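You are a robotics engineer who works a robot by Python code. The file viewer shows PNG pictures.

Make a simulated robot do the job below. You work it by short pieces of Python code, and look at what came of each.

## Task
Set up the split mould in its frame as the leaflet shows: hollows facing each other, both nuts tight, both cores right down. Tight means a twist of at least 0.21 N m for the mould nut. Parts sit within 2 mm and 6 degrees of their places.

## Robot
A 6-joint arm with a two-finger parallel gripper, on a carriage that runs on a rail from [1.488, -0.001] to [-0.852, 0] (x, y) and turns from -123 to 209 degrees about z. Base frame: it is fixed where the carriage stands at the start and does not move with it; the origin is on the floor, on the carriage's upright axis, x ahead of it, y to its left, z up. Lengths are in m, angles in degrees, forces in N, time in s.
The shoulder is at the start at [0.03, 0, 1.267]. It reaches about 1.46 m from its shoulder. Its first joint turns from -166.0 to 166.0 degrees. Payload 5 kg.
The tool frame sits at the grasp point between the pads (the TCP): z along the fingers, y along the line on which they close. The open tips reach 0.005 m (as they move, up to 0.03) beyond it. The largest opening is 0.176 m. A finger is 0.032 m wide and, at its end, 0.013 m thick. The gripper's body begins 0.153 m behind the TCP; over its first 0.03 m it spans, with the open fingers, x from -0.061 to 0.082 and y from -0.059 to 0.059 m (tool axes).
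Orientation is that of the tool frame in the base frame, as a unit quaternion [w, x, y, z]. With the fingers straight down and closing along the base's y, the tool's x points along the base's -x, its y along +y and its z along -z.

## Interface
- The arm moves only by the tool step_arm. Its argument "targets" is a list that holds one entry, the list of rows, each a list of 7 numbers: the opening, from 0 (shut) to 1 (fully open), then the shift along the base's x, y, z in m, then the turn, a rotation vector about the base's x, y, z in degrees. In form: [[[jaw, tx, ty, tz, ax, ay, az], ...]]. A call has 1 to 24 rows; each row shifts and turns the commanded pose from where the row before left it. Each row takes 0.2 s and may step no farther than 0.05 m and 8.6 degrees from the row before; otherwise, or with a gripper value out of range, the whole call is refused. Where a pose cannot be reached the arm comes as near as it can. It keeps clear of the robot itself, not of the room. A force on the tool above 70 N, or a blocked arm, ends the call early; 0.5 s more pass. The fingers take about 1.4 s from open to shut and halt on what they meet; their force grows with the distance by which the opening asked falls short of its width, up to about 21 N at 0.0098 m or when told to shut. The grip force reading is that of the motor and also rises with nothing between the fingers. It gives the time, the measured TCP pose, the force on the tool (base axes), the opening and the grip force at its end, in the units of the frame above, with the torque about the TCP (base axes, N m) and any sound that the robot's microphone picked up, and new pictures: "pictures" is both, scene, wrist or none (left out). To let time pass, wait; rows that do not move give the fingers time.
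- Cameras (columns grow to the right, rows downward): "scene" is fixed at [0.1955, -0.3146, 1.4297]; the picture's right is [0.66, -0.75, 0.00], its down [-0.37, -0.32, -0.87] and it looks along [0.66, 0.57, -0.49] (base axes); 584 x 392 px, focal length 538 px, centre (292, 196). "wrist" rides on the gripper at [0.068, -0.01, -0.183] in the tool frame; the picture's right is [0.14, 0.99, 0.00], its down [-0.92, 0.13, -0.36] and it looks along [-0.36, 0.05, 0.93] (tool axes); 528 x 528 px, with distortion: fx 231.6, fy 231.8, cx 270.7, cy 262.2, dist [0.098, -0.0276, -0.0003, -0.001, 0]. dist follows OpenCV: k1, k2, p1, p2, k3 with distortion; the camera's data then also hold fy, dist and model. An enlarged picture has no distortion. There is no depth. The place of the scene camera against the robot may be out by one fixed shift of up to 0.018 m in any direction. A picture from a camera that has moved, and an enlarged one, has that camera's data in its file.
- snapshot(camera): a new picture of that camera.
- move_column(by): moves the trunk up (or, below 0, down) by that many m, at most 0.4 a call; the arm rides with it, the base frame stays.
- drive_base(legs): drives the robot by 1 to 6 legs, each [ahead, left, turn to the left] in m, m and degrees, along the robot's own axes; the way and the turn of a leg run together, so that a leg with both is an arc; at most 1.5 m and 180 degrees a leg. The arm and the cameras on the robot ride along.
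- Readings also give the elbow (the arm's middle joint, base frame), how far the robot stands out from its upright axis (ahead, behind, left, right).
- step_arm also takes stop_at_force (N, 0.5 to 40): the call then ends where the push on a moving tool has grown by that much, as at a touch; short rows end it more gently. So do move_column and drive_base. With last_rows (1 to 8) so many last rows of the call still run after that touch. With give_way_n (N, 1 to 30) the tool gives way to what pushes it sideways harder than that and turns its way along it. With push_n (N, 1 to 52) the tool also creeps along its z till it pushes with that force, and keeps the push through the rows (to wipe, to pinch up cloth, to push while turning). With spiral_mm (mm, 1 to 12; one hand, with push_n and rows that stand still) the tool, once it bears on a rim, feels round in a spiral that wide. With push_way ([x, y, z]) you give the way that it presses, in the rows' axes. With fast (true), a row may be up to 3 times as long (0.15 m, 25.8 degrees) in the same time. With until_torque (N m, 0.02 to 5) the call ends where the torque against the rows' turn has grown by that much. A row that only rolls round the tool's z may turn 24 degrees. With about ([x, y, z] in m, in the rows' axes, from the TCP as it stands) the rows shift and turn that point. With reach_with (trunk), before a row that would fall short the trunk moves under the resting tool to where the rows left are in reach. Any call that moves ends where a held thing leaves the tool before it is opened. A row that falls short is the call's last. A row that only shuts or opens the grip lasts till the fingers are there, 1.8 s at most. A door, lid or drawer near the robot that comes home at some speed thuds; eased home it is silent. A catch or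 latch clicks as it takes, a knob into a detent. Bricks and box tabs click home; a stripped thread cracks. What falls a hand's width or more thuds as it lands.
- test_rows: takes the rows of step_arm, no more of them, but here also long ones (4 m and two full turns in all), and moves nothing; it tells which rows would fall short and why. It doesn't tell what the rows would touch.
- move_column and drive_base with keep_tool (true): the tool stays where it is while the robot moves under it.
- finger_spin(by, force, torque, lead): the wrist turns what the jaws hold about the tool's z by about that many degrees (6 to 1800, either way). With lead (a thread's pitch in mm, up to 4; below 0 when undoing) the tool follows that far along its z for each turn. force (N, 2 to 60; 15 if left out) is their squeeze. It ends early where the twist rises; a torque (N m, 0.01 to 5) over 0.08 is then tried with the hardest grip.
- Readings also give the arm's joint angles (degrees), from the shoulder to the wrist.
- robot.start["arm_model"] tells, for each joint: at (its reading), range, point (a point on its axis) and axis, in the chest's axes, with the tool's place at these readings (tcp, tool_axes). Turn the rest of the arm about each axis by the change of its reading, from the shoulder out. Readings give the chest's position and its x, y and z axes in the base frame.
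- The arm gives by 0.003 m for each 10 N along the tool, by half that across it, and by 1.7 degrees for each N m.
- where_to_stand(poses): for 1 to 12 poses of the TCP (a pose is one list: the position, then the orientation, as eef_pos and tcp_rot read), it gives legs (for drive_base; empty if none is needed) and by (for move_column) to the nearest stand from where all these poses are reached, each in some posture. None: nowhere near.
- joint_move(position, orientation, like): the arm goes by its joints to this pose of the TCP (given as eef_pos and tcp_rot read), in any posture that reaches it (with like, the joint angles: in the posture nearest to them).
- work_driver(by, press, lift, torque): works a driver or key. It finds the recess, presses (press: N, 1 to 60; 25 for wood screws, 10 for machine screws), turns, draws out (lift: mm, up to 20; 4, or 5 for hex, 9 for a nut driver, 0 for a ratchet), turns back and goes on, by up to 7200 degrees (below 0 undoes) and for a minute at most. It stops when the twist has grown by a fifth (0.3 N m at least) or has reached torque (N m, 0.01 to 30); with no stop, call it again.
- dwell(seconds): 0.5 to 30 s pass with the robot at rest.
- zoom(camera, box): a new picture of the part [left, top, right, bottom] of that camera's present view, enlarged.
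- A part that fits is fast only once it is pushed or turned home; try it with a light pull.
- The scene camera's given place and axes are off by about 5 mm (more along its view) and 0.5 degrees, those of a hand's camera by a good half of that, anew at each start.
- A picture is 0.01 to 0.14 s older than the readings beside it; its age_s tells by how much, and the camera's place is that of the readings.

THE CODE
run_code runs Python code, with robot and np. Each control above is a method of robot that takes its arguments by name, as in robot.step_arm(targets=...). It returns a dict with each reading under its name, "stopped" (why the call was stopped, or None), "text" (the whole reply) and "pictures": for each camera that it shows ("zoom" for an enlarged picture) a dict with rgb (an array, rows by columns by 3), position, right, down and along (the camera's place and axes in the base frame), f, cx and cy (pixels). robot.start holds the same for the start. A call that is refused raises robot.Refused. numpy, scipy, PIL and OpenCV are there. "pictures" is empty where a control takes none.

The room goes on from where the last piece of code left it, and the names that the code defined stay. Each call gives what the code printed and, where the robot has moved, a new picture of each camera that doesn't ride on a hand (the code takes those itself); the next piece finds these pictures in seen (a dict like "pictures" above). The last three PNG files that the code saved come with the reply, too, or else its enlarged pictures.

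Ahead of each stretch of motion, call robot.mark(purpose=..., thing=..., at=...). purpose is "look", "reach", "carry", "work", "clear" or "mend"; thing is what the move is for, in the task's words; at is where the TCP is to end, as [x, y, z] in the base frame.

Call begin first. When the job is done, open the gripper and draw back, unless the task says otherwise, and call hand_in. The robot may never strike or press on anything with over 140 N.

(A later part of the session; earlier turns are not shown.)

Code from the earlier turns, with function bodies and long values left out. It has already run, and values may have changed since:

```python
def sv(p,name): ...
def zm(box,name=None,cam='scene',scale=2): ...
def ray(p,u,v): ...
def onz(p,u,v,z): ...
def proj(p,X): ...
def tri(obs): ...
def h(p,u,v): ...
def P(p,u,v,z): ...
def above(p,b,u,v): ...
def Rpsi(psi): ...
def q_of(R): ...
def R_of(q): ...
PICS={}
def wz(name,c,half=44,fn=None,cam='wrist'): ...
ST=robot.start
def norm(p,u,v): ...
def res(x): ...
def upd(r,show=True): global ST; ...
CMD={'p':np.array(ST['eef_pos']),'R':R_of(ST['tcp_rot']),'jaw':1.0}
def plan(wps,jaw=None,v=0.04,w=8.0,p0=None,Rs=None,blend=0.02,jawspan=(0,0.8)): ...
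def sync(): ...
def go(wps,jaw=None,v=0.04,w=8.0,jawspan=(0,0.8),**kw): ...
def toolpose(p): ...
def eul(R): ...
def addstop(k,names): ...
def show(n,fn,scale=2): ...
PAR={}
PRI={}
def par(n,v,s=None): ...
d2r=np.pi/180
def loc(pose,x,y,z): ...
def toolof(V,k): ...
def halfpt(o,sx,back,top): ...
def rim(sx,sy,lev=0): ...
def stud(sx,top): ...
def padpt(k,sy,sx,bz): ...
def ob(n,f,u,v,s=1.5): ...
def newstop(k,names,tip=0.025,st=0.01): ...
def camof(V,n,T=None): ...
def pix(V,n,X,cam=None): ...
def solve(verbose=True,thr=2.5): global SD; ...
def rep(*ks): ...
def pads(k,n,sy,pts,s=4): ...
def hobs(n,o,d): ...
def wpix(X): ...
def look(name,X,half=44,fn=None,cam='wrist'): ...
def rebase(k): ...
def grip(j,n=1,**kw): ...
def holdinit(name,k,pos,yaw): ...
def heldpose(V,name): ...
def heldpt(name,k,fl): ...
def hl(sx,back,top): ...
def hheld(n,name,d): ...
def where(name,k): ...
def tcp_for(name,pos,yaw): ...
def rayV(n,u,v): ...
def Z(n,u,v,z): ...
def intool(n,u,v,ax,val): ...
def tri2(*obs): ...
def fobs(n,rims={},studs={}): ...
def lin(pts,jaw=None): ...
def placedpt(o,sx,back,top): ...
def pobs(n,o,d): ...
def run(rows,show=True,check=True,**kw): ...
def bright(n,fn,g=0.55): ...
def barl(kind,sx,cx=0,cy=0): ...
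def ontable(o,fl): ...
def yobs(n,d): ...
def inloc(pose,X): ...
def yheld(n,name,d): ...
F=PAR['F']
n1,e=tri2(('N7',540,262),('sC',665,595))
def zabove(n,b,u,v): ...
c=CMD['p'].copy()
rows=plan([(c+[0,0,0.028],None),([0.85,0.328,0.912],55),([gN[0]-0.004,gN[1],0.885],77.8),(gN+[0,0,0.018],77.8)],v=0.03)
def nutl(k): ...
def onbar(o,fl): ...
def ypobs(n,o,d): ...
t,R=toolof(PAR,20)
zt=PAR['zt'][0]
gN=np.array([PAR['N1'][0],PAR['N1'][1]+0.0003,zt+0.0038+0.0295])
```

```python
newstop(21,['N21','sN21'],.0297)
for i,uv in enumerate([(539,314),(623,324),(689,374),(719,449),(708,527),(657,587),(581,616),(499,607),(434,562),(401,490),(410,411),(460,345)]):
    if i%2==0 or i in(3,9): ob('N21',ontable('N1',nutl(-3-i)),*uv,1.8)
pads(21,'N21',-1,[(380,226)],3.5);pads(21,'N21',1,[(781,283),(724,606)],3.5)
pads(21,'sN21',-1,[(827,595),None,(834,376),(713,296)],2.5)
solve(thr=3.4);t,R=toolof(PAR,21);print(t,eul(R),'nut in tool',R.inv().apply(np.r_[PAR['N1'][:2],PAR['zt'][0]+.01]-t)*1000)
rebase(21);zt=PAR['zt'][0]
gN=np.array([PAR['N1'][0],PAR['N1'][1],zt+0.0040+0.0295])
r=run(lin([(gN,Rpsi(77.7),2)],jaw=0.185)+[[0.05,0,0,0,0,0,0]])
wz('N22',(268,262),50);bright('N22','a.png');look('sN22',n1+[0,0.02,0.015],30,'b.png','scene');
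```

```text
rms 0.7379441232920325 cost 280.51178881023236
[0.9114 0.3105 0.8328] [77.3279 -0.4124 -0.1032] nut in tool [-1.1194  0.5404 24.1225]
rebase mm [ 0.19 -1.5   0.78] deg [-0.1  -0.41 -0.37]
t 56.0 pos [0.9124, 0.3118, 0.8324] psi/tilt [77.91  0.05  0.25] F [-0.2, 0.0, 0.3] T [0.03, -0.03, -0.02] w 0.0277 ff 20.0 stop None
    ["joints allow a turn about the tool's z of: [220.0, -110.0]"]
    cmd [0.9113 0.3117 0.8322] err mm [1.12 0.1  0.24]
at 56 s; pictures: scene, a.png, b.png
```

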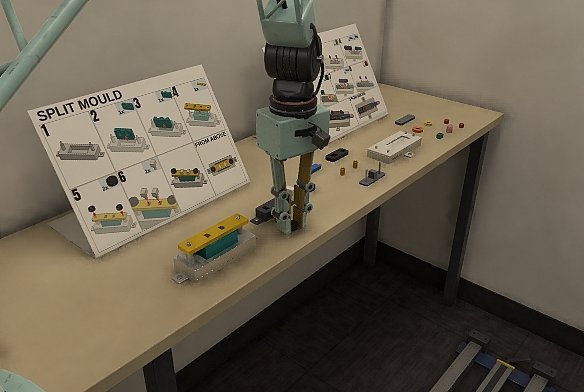

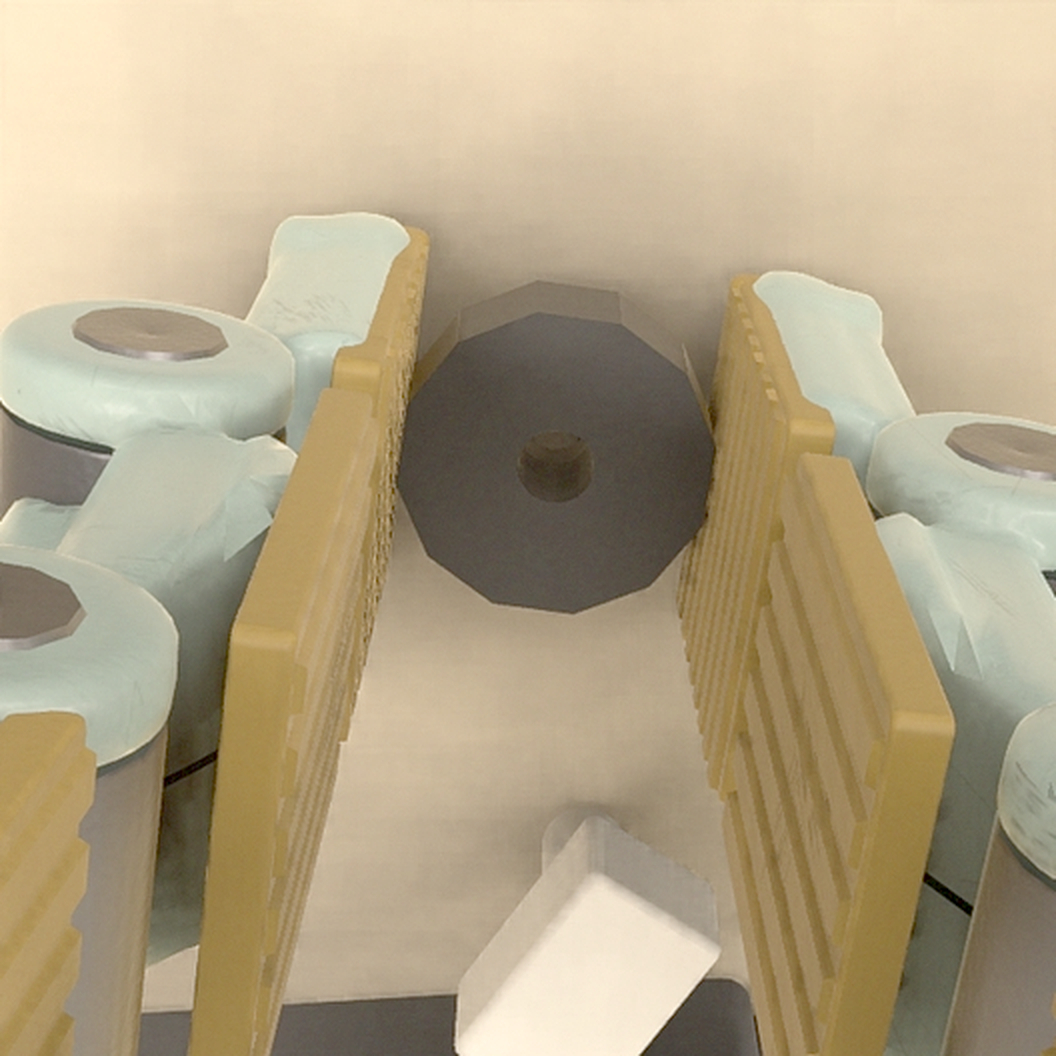

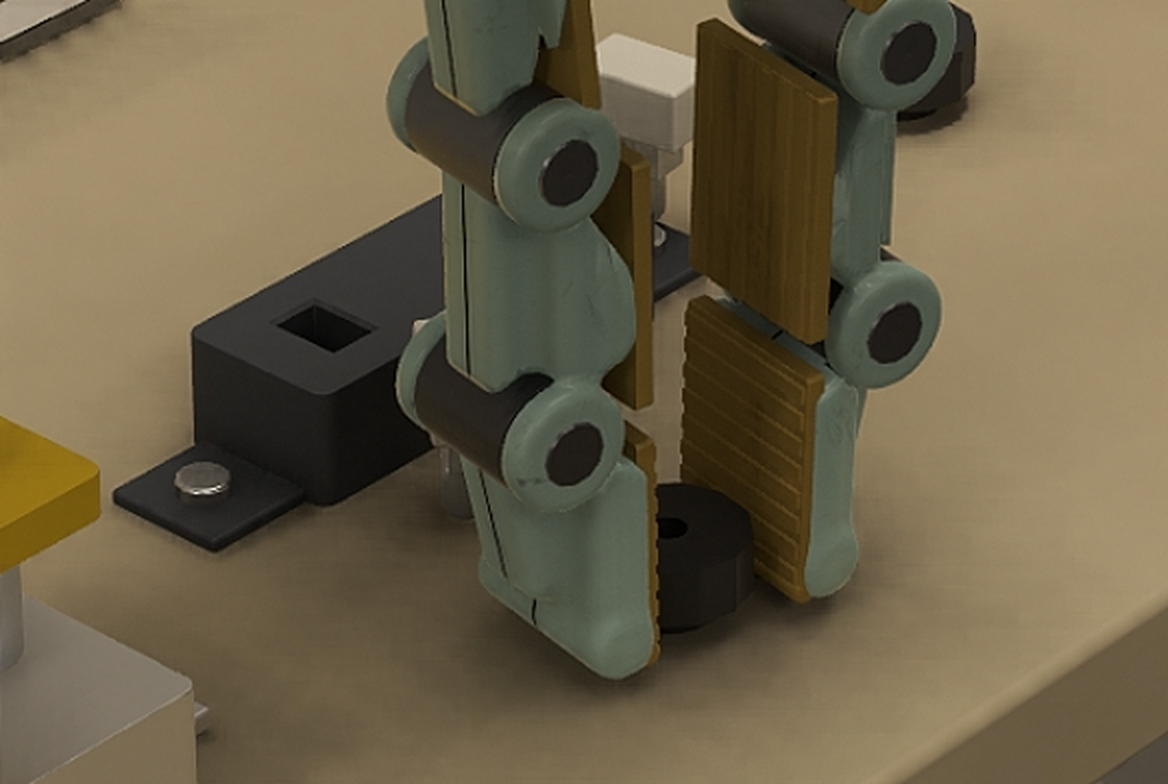

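```python
newstop(22,['N22','sN22'],.0293)
holdinit('hN1',22,[PAR['N1'][0],PAR['N1'][1],PAR['zt'][0]],PAR['N1'][2]);PRI['hN1']=(PRI['hN1'][0],np.array([.004,.004,.05,.01,.01,.0005]))
def nheld(n,name,vs,k0=-3,s=1.8):
    for i,uv in enumerate(vs):
        if uv: ob(n,heldpt(name,PICS[n]['stop'],nutl(k0-i)),*uv,s)
nheld('N22','hN1',[(537,311),(620,322),(686,373),None,None,(652,584),(576,614),(494,603),(430,558),(397,486),None,(458,342)])
ob('N22',heldpt('hN1',22,nutl(None)),556,466);ob('sN22',heldpt('hN1',22,nutl(None)),666,527,2.5)
pads(22,'N22',-1,[(430,236)],3.5);pads(22,'N22',1,[(732,277),(677,601)],3.5)
pads(22,'sN22',-1,[(798,603),None,(807,382),(687,304)],2.5)
par('K1',[.9115,.3567,-39*d2r],1);par('Kd',[.007,.011,.031,.019],[.0005,.0005,.001,.002])
def corel(sx,sy,top=1): return lambda V:np.array([sx*V['Kd'][0],sy*V['Kd'][1],V['Kd'][2 if top else 3]])
def kobs(n,o,d,s=2.5):
    for k,uv in d.items(): ob(n,ontable(o,corel(*k)),*uv,s)
kobs('N7','K1',{(1,-1):(483,628),(-1,-1):(601,731),(-1,1):(480,889),(1,1):(357,786)})
kobs('sC','K1',{(1,-1):(532,461),(-1,-1):(454,466),(-1,1):(438,409),(1,1):(514,404)})
kobs('N20','K1',{(1,-1):(545,702),(-1,-1):(645,763),(-1,1):(534,906),(1,1):(433,845)})
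kobs('N22','K1',{(1,-1):(593,871),(-1,-1):(722,949)})
solve(thr=3.4);rep('hN1','K1','Kd','tip22');where('hN1',22);print((toolof(PAR,22)[0]-CMD['p'])*1000)
def tcp_psi(name,pos,psi):
    ht,hR=heldpose(PAR,name);R=Rpsi(psi);return np.array(pos)-R.apply(ht),R
zt=PAR['zt'][0];F=PAR['F'];SL=loc(F,-PAR['Fd'][3],0,zt+PAR['Fd'][5])
p1,R1=tcp_psi('hN1',SL+[0,0,0.003],77.7);print(p1)
robot.mark(purpose='carry',thing='first mould nut',at=list(map(float,p1-[0,0,0.005])))
c=CMD['p'].copy()
rows=[[0.05,0,0,.003,0,0,0]]+plan([(c+[-0.003,0,0.035],None),([0.85,0.318,p1[2]+0.014],R1),([0.72,0.35,p1[2]+0.016],R1),(p1+[0,0,0.012],R1),(p1+[0,0,0.003],R1)],v=0.028,w=6,p0=c+[0,0,.003])+[[0.05,0,0,-.0015,0,0,0]]*2
r=run(rows);print(r['joint angles'])
wz('N23',(225,262),100,'a.png');look('sN23',SL,26,'b.png','scene');wz('O23',(268,262),50);bright('O23','c.png')
```

```text
rms 0.7385186301020586 cost 304.43415512738227
hN1 [ 0.5  -0.49 -4.33 -0.54  0.09 33.67] +- [3.95 3.9  4.02 0.2  0.12 0.44]
K1 [ 911.79  356.68 -672.33] +- [0.26 0.25 6.71]
Kd [ 6.79 10.84 30.26 19.  ] +- [0.08 0.1  0.35 2.  ]
tip22 [29.95  0.34 -0.58] +- [0.61 0.28 0.25]
tool [0.9113 0.3118 0.8322] [77.9241  0.0284  0.1235] | obj [911.35 312.43 798.55] yaw 3.17 up [-0.06  0.1 ]
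[0.0668 0.1087 0.0551]
[0.6758 0.3543 0.9031]
t 59.7 pos [0.677, 0.3548, 0.9036] psi/tilt [78.07  0.25 -0.06] F [0.0, -0.2, 0.3] T [0.01, 0.0, 0.01] w 0.0277 ff 20.6 stop None
    ["joints allow a turn about the tool's z of: [220.0, -130.0]"]
    cmd [0.6758 0.3543 0.9031] err mm [1.2  0.54 0.54]
[-34.8, 45.3, 0.0, 124.4, 0.8, 10.5, -43.9]
at 60 s; pictures: scene, a.png, b.png, c.png
```

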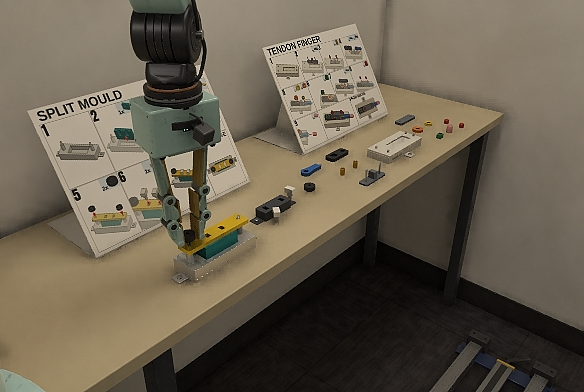

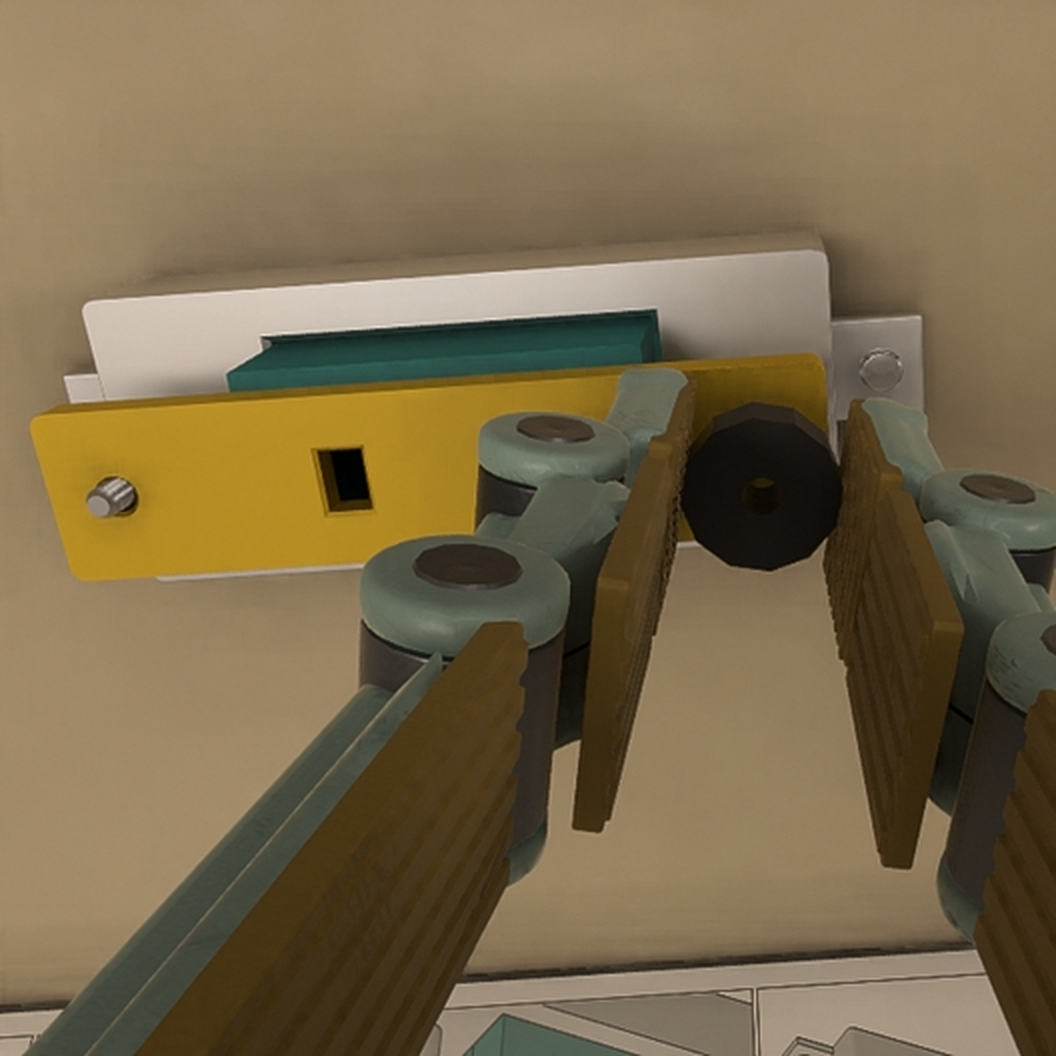

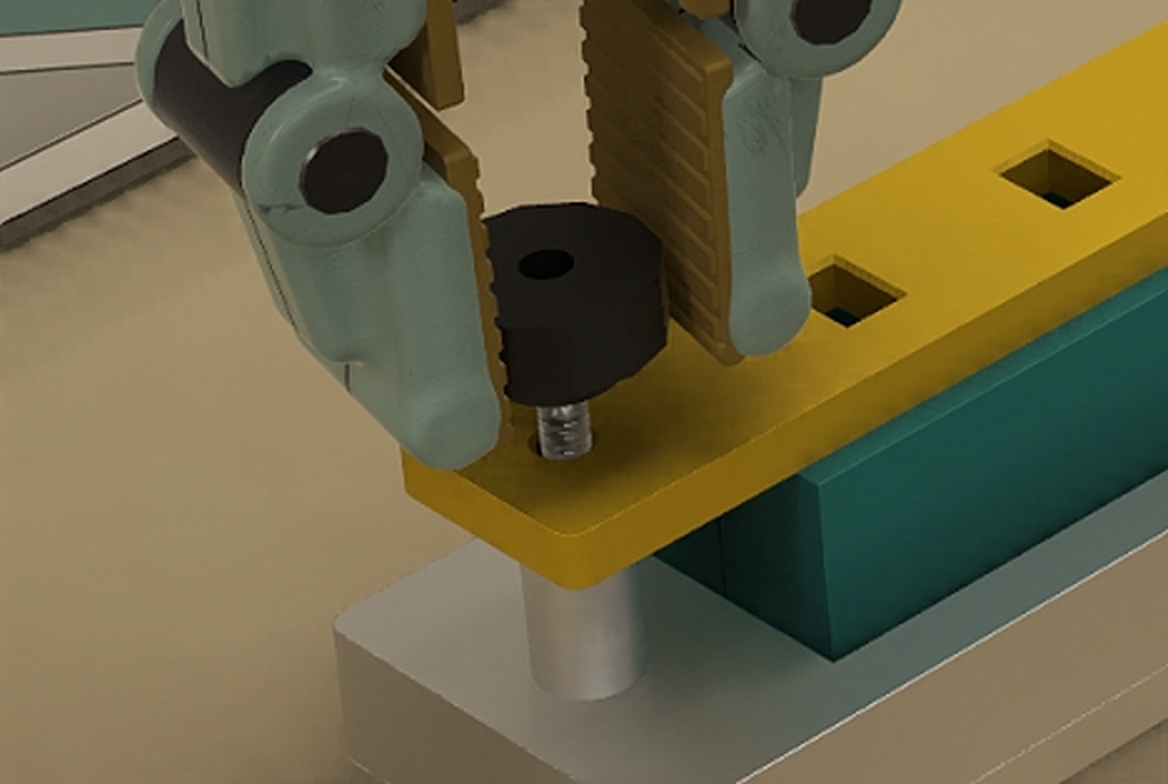

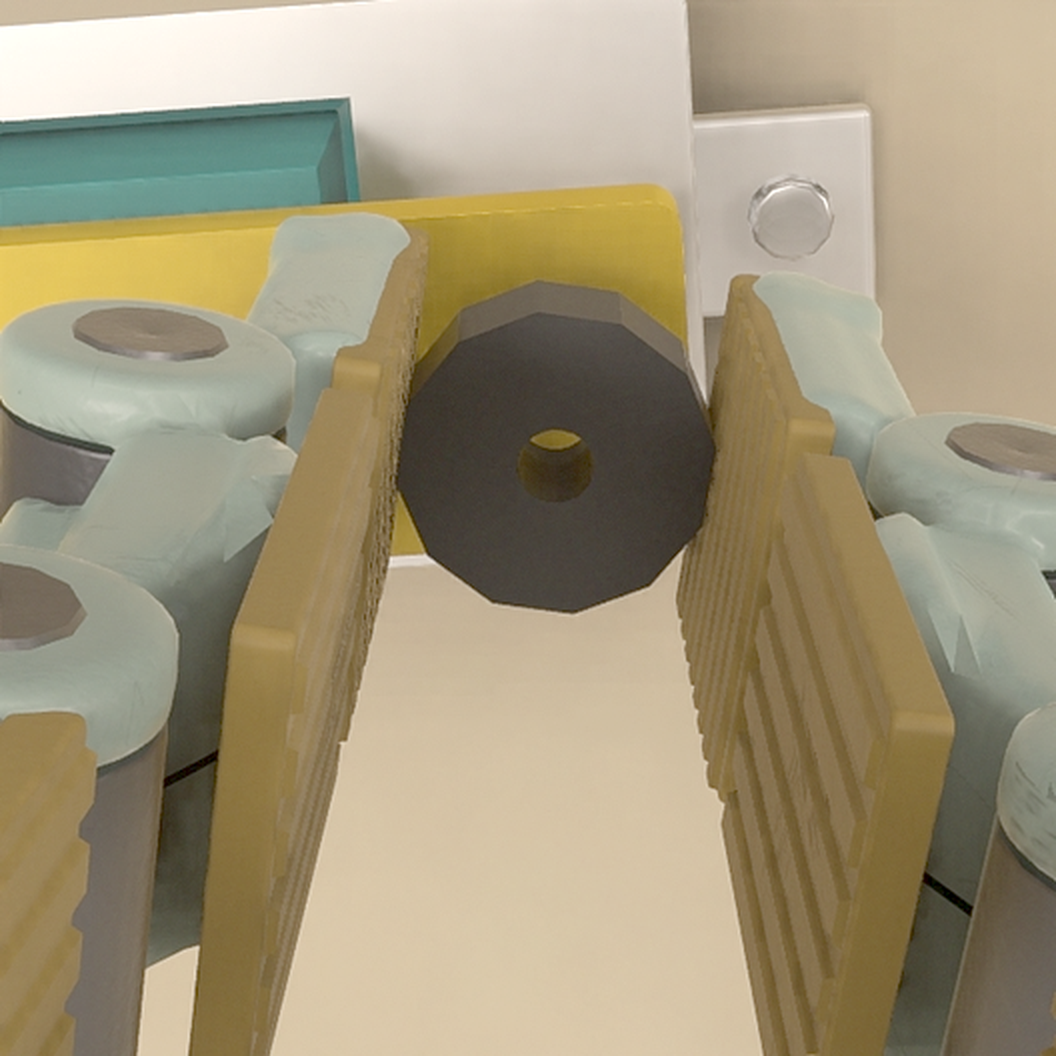

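```python
newstop(23,['N23','sN23','O23'],.0297)
nheld('O23','hN1',[(537,311),None,(686,373),None,None,None,(576,614),None,(430,558),None,None,(458,342)])
ob('sN23',heldpt('hN1',23,nutl(None)),546,264,2)
fobs('N23',{(1,-1):(260,337),(-1,-1):(658,309)},{(1,1):(97,506)});fobs('O23',{(-1,-1):(350,97)})
pobs('N23','Ap',{(1,1,1):(228,372)});pobs('sN23','Ap',{(-1,1,1):(818,486)})
ypobs('N23','Yp',{('r',1,1,-1):(310,448),('r',1,-1,-1):(365,445),('r',1,-1,1):(375,513),('r',1,1,1):(323,517)})
ypobs('sN23','Yp',{('r',1,-1,1):(992,172),('r',1,1,1):(1049,139),('r',1,1,-1):(1123,177),('r',1,-1,-1):(1065,210),('r',-1,1,1):(833,254),('r',-1,1,-1):(908,293)})
pads(23,'sN23',-1,[(722,365),None,(710,72)],3)
solve(thr=3.4);rep('hN1','F','Yp');p,Ro=where('hN1',23)
zt=PAR['zt'][0];F=PAR['F'];SL=loc(F,-PAR['Fd'][3],0,zt+PAR['Fd'][5]);print('off',(p-SL)*1000,(toolof(PAR,23)[0]-CMD['p'])*1000)
```

```text
rms 0.7415784478237347 cost 320.54816601750986
hN1 [ 0.63 -0.9  -3.76 -0.5   0.11 33.64] +- [3.93 3.88 3.25 0.16 0.12 0.43]
F [737.9  354.83   0.05] +- [0.15 0.14 0.9 ]
Yp [737.95 355.47  -1.22] +- [0.17 0.16 3.05]
tool [0.676  0.3546 0.9034] [77.9976  0.2828 -0.0044] | obj [675.86 355.15 869.78] yaw 3.21 up [0.18 0.21]
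off [0.0153 0.3201 3.4566] [0.2309 0.3799 0.3583]
at 60 s; pictures: none, as the robot has not moved
```

```python
c=CMD['p'].copy()
r=run(lin([(c+[0,-0.0002,-0.003],None,2),(c+[0,-0.0002,-0.009],None,6)]),stop_at_force=3)
print('nut bottom rel stud top',(r['eef_pos'][2]-0.03364-SL[2])*1000)
look('sN24',SL,26,'b.png','scene');wz('O24',(268,262),50);bright('O24','c.png')
```

```text
t 61.4 pos [0.6753, 0.3535, 0.8981] psi/tilt [77.98  0.16  0.02] F [0.4, 0.1, -0.8] T [-0.06, 0.0, 0.0] w 0.0277 ff 20.8 stop stopped in row 6: the force on the tool changed by as much as was asked; the commanded pose now lies on the row's line, as far along as the tool got
    ["joints allow a turn about the tool's z of: [220.0, -130.0]", "stopped in row 6: the force on the tool changed by as much as was asked; the commanded pose now lies on the row's line, as far along as the tool got"]
    cmd [0.6753 0.3535 0.8981] err mm [0. 0. 0.]
nut bottom rel stud top -1.8605393120106895
at 61 s; pictures: scene, b.png, c.png
```

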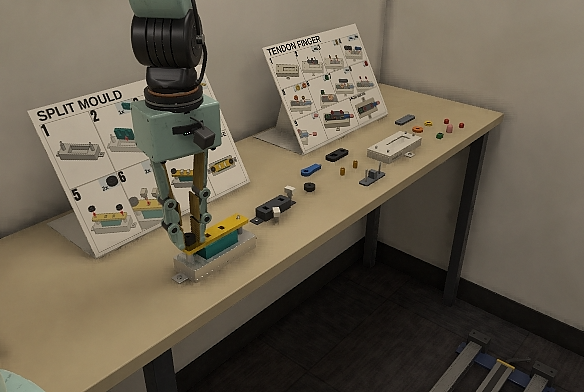

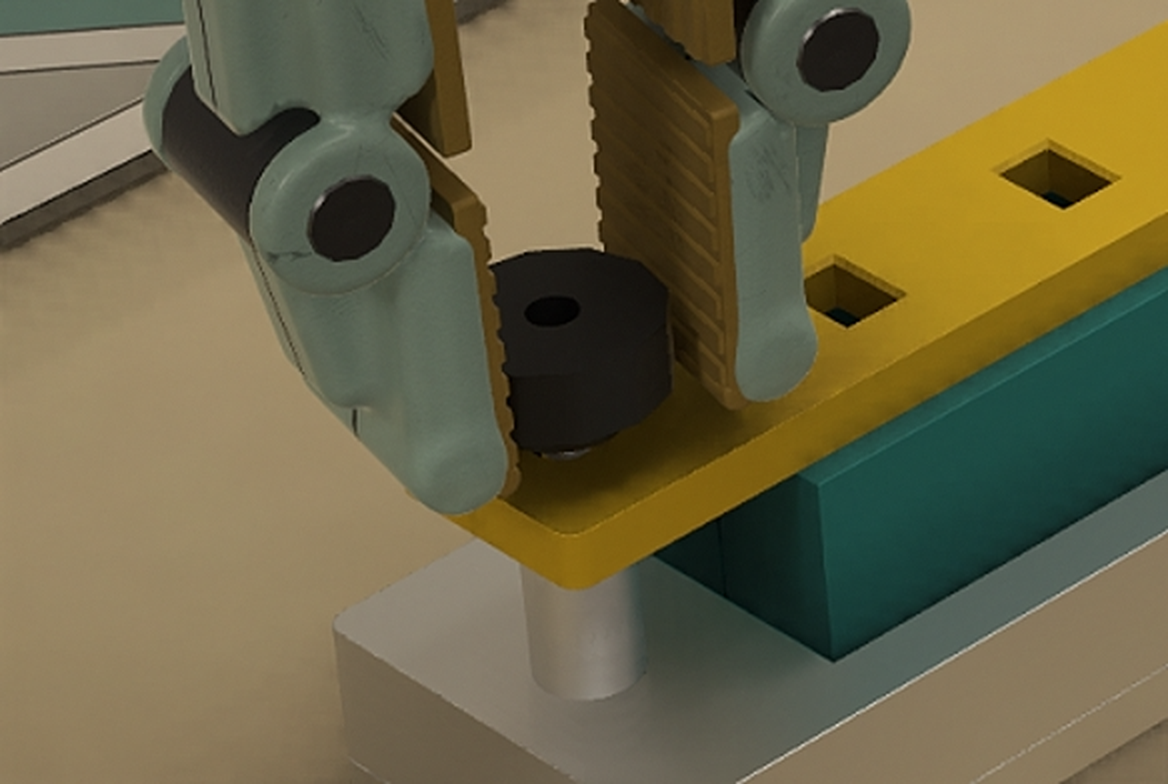

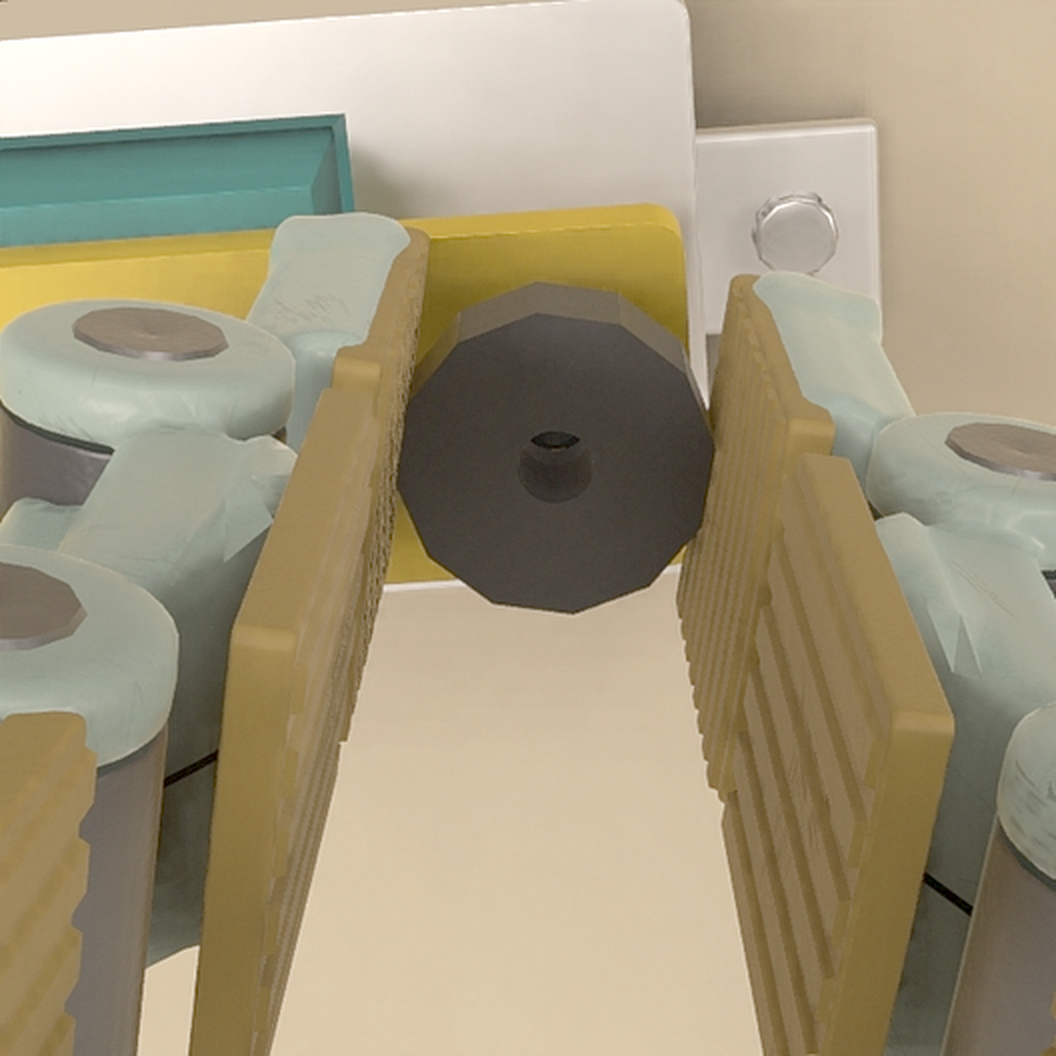

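```python
robot.mark(purpose='work',thing='first mould nut',at=[float(SL[0]),float(SL[1]),0.893])
ab=list(map(float,CMD['R'].apply([-0.0005,0.0001,0])))
try:
    r=run([[0.05,0,0,0,0,0,-20]]*9,check=False,push_n=3,about=ab,until_torque=0.2)
except robot.Refused as e:
    print('refused',e)
print('nut bottom rel stud top',(ST['eef_pos'][2]-0.03364-SL[2])*1000)
look('sN25',SL,26,'b.png','scene');wz('O25',(268,262),50);bright('O25','c.png')
```

```text
t 64.9 pos [0.6759, 0.355, 0.8954] psi/tilt [-101.86   -0.07   -0.09] F [-3.8, 5.0, 3.3] T [0.19, 0.07, 0.03] w 0.0277 ff 20.3 stop None
    ["joints allow a turn about the tool's z of: [30.0, -310.0]"]
    cmd [0.6759 0.355  0.8954] err mm [0. 0. 0.]
nut bottom rel stud top -4.560539312010725
at 65 s; pictures: scene, b.png, c.png
```

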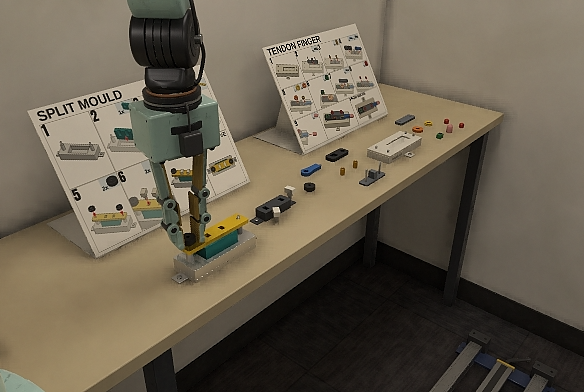

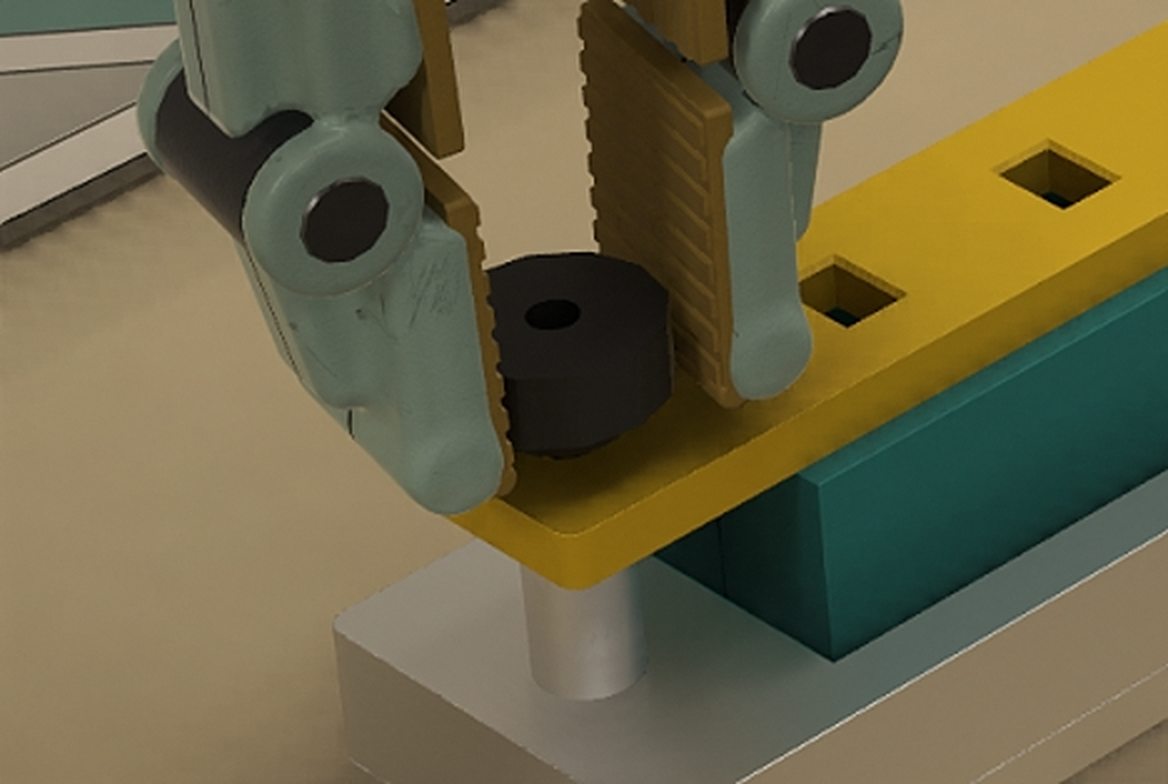

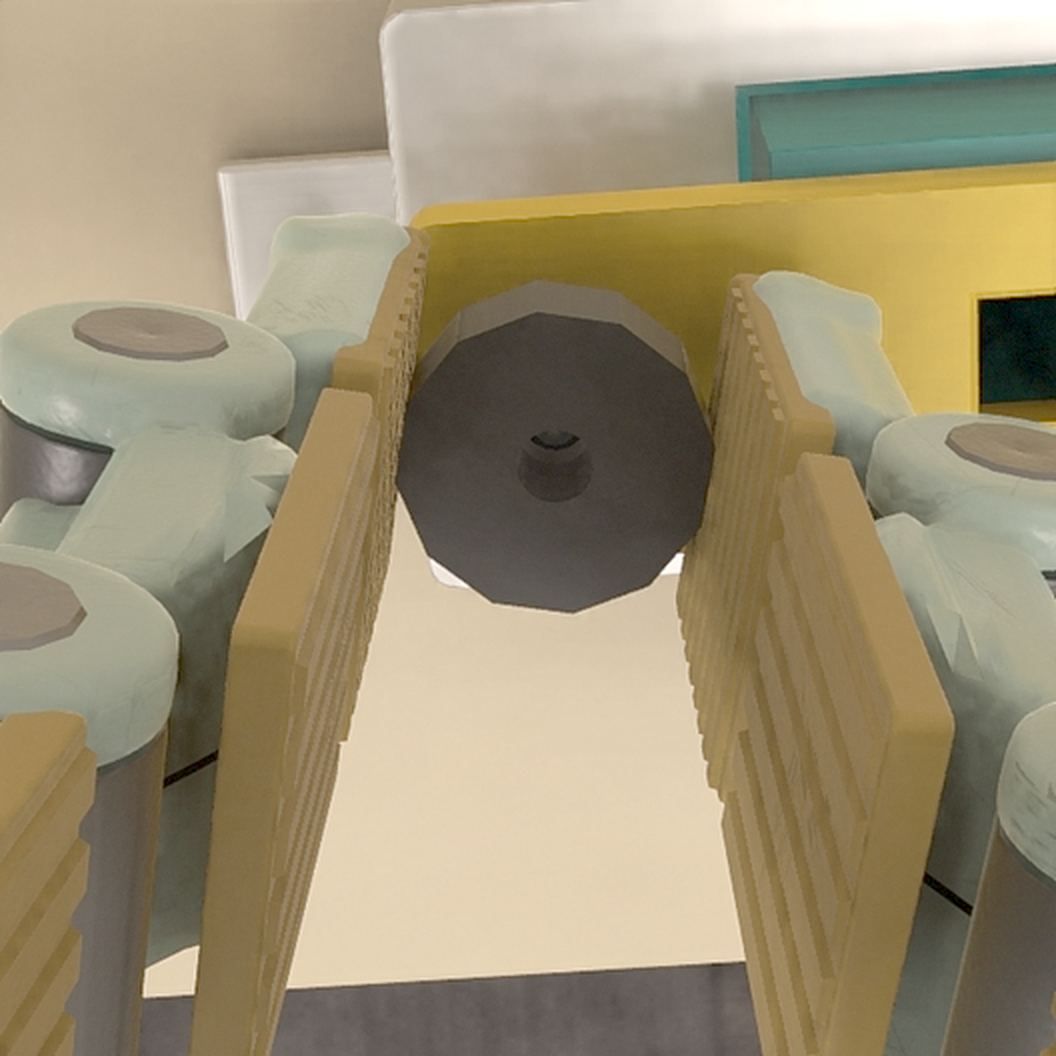

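```python
def nutz(n,u,v,S): return (zabove(n,S,u,v)-PAR['Nd'][1]-(PAR['zt'][0]+PAR['Fd'][6]+PAR['half'][2]+PAR['Yz'][0]+PAR['Yd'][0]))*1000
print('gap to bar',nutz('sN24',552,311,SL),nutz('sN25',553,314.5,SL))
r=run([[0.05,-0.0006,0.0005,0.0004,0,0,0]],check=False)
r=upd(robot.finger_spin(by=720,lead=1.0,torque=0.3));sync()
look('sN26',SL,26,'b.png','scene');wz('O26',(268,262),50);bright('O26','c.png')
```

```text
gap to bar 4.208323158210958 3.6963387582261698
t 65.1 pos [0.6759, 0.355, 0.8954] psi/tilt [-102.02   -0.16   -0.02] F [-0.9, 0.6, 3.5] T [-0.07, 0.02, 0.02] w 0.0277 ff 20.1 stop None
    ["joints allow a turn about the tool's z of: [30.0, -310.0]"]
    cmd [0.6753 0.3555 0.8958] err mm [ 0.6 -0.5 -0.4]
t 97.6 pos [0.6773, 0.3546, 0.8959] psi/tilt [-102.5     0.2     0.43] F [0.1, 0.8, -0.4] T [0.0, 0.02, -0.01] w 0.0415 ff 0.0 stop None
    ['mean force: [-0.01, -0.07, 0.22]', 'fingers rolled: 720.0', 'strokes: 5']
at 98 s; pictures: scene, b.png, c.png
```

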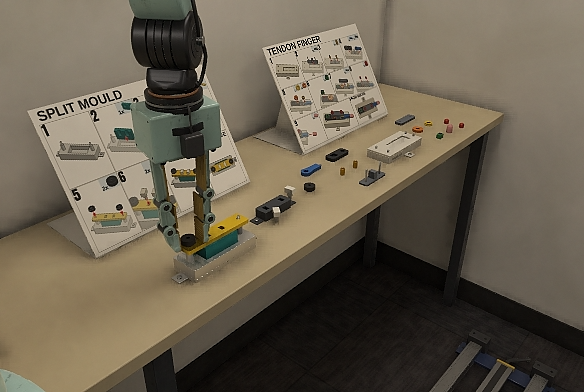

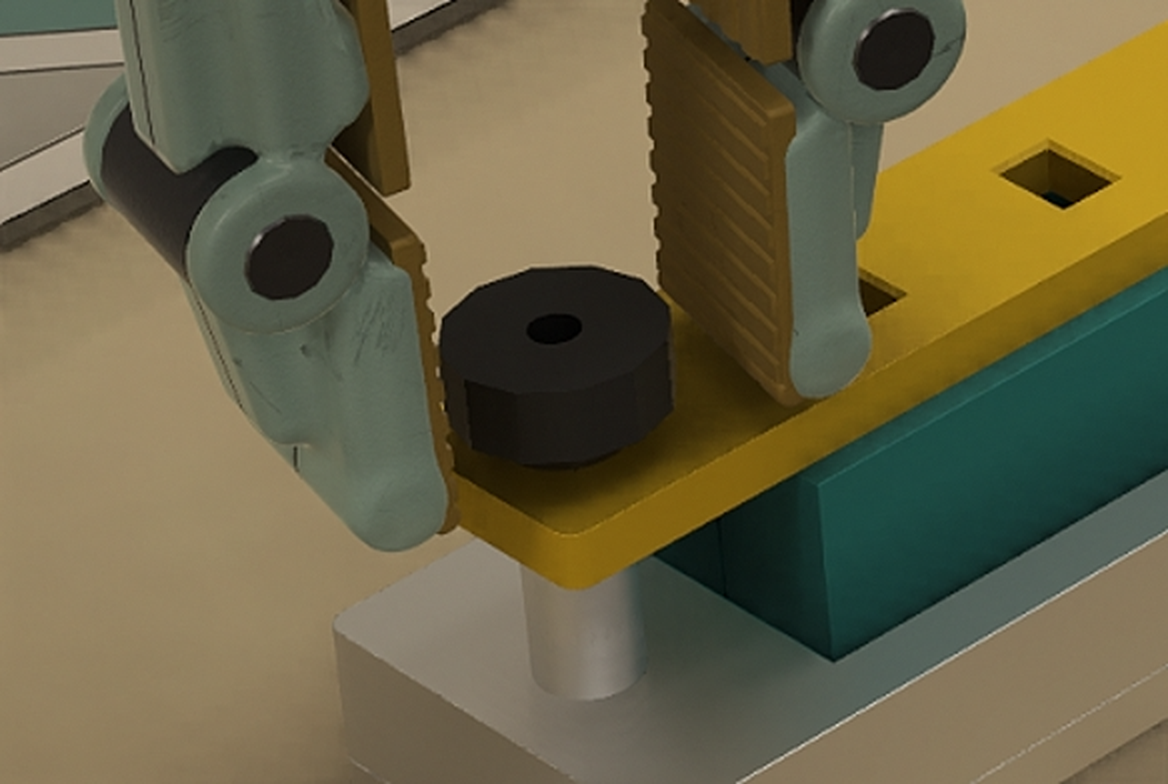

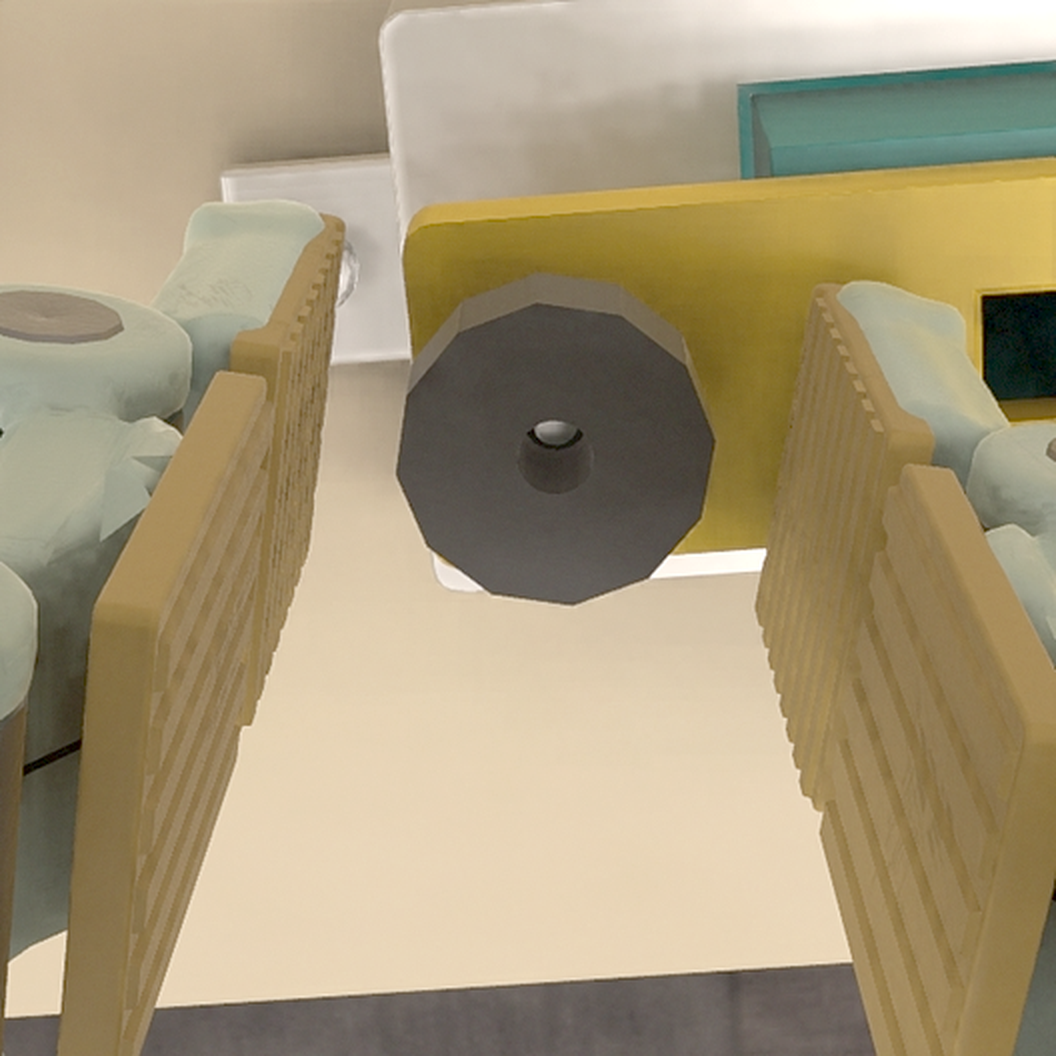

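```python
print('gap to bar',nutz('sN26',554,328.5,SL))
r=upd(robot.finger_spin(by=1080,lead=1.0,torque=0.3));sync()
look('sN27',SL,26,'b.png','scene');wz('O27',(268,262),50);bright('O27','c.png')
```

```text
gap to bar 1.6948805191633332
t 135.4 pos [0.6761, 0.355, 0.896] psi/tilt [36.62 -0.07  0.87] F [0.5, -0.4, 0.6] T [0.0, -0.03, -0.02] w 0.0421 ff 0.0 stop the twist at the wrist rose to the torque asked for
    ['mean force: [0.01, 0.36, 0.17]', 'fingers rolled: 560.0', 'strokes: 6', 'stopped: the twist at the wrist rose to the torque asked for']
at 135 s; pictures: scene, b.png, c.png
```

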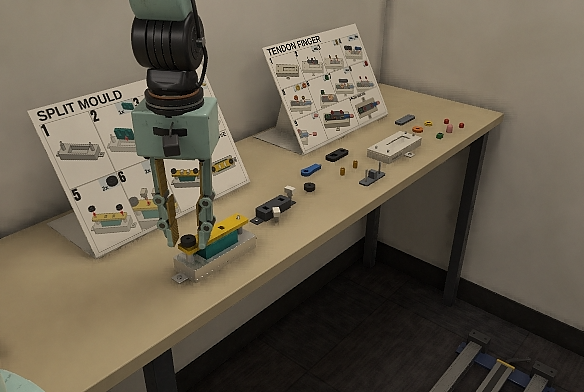

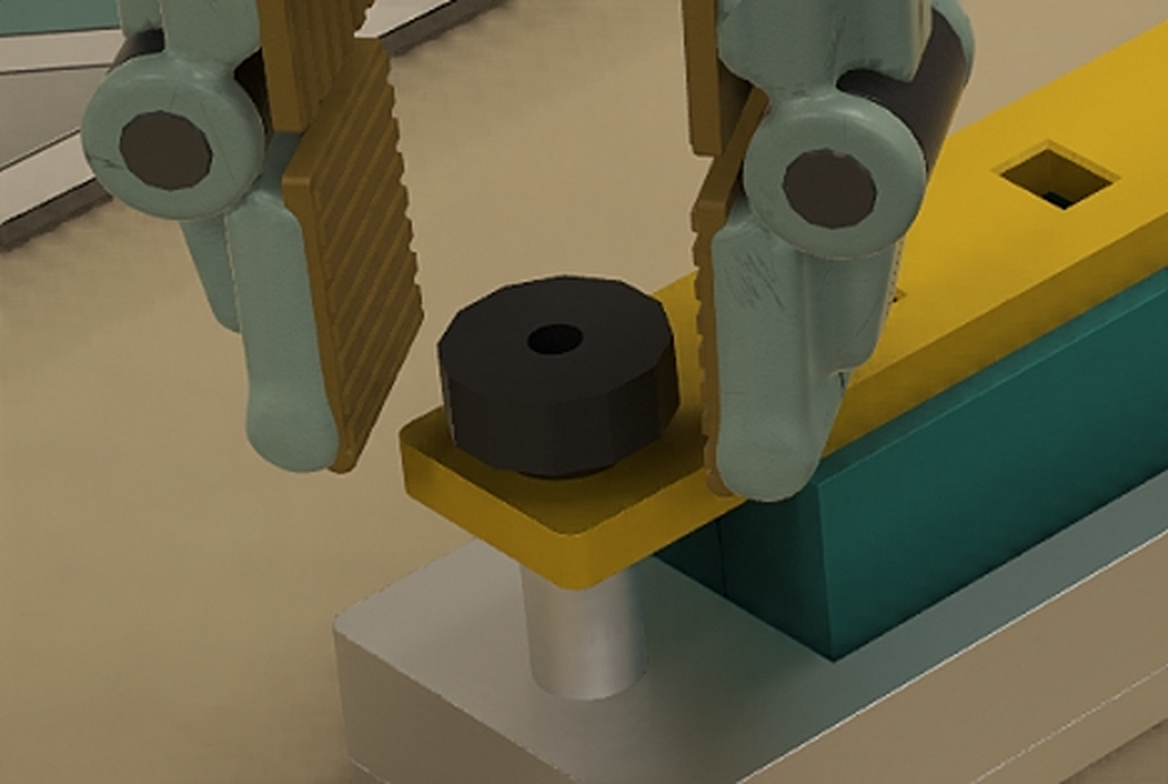

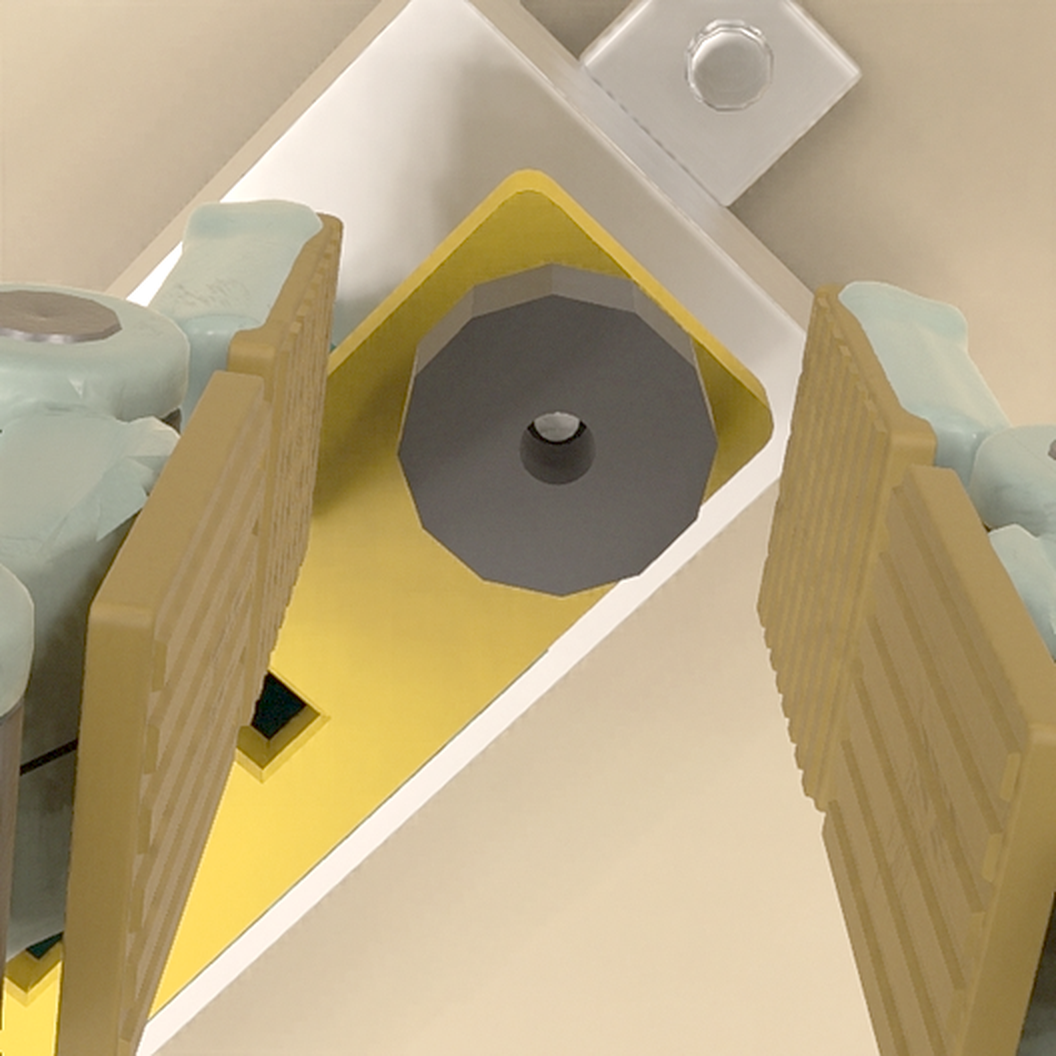

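```python
print('gap to bar',nutz('sN27',555,339,SL))
n2,e=tri2(('K20',182,498),('sN2',573,367));print(n2,e)
zt=PAR['zt'][0];zn=zt+PAR['Nd'][1]
c2=Z('K20',182,498,zn);print(c2,Z('sN2',573,367,zn))
V2=[(138,368),(218,378),(291,421),(333,485),(335,551),(297,602),(230,624),(150,613),(78,574),(32,512),(27,445),(67,391)]
vs=np.array([Z('K20',u,v,zn)-c2 for u,v in V2]);an=np.degrees(np.arctan2(vs[:,1],vs[:,0]));print(an)
th=np.degrees(np.angle(np.exp(1j*12*np.radians(an)).mean()))/12;k0=int(round((an[0]-th)/30));print(th,k0)
par('N2',[c2[0],c2[1],th*d2r],1)
for i,uv in enumerate(V2):
    if i%2==0: ob('K20',ontable('N2',nutl(k0-i)),*uv,2.5)
ob('sN2',ontable('N2',nutl(None)),573,367,2.5)
solve(thr=3.4);rep('N2')
th=np.degrees(PAR['N2'][2]);psiN=min([th+15+30*k for k in range(-3,4)],key=lambda a:abs(a-42));print(psiN)
gN=np.array([PAR['N2'][0],PAR['N2'][1],PAR['zt'][0]+0.004+0.0295])
c=CMD['p'].copy()
robot.mark(purpose='reach',thing='second mould nut',at=list(map(float,gN)))
CMD['jaw']=0.238
rows=plan([(c+[0,0,0.032],None),([0.78,0.365,0.928],psiN),([gN[0]-0.02,gN[1],0.90],psiN),(gN+[0,0,0.045],psiN),(gN+[0,0,0.02],psiN)],v=0.035)+[[0.238,0,0,-.002,0,0,0]]*2
print(np.cumsum(np.array(rows)[:3,1:4],0))
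r=run(rows)
wz('N28',(268,262),50);bright('N28','a.png');look('sN28',gN+[-0.02,0,-0.005],28,'b.png','scene');look('K28',[1.004,0.399,0.825],36,'c.png');
```

```text
gap to bar 0.18703129135710927
[1.0691 0.3941 0.8125] [0.18 0.18]
[1.0686 0.3934 0.8133] [1.0679 0.3934 0.8133]
[ -89.6848 -118.5922 -148.3336 -178.4018  151.4204  121.5226   92.3269   62.275    32.4538    2.0693  -28.2753  -59.4665]
1.6107418924594858 -3
rms 0.738523199850096 cost 322.1378325934413
N2 [1068.26  393.48   28.86] +- [0.47 0.39 7.38]
46.65363929783468
[[0.0001 0.     0.0109]
 [0.0126 0.0012 0.0285]
 [0.0436 0.0042 0.032 ]]
t 139.1 pos [1.0673, 0.3927, 0.8469] psi/tilt [46.92  0.21 -0.09] F [0.0, -1.0, -0.6] T [-0.01, 0.01, 0.02] w 0.0421 ff 0.1 stop None
    ["joints allow a turn about the tool's z of: [190.0, -150.0]"]
    cmd [1.0683 0.3935 0.8479] err mm [-0.96 -0.78 -0.96]
at 139 s; pictures: scene, a.png, b.png, c.png
```

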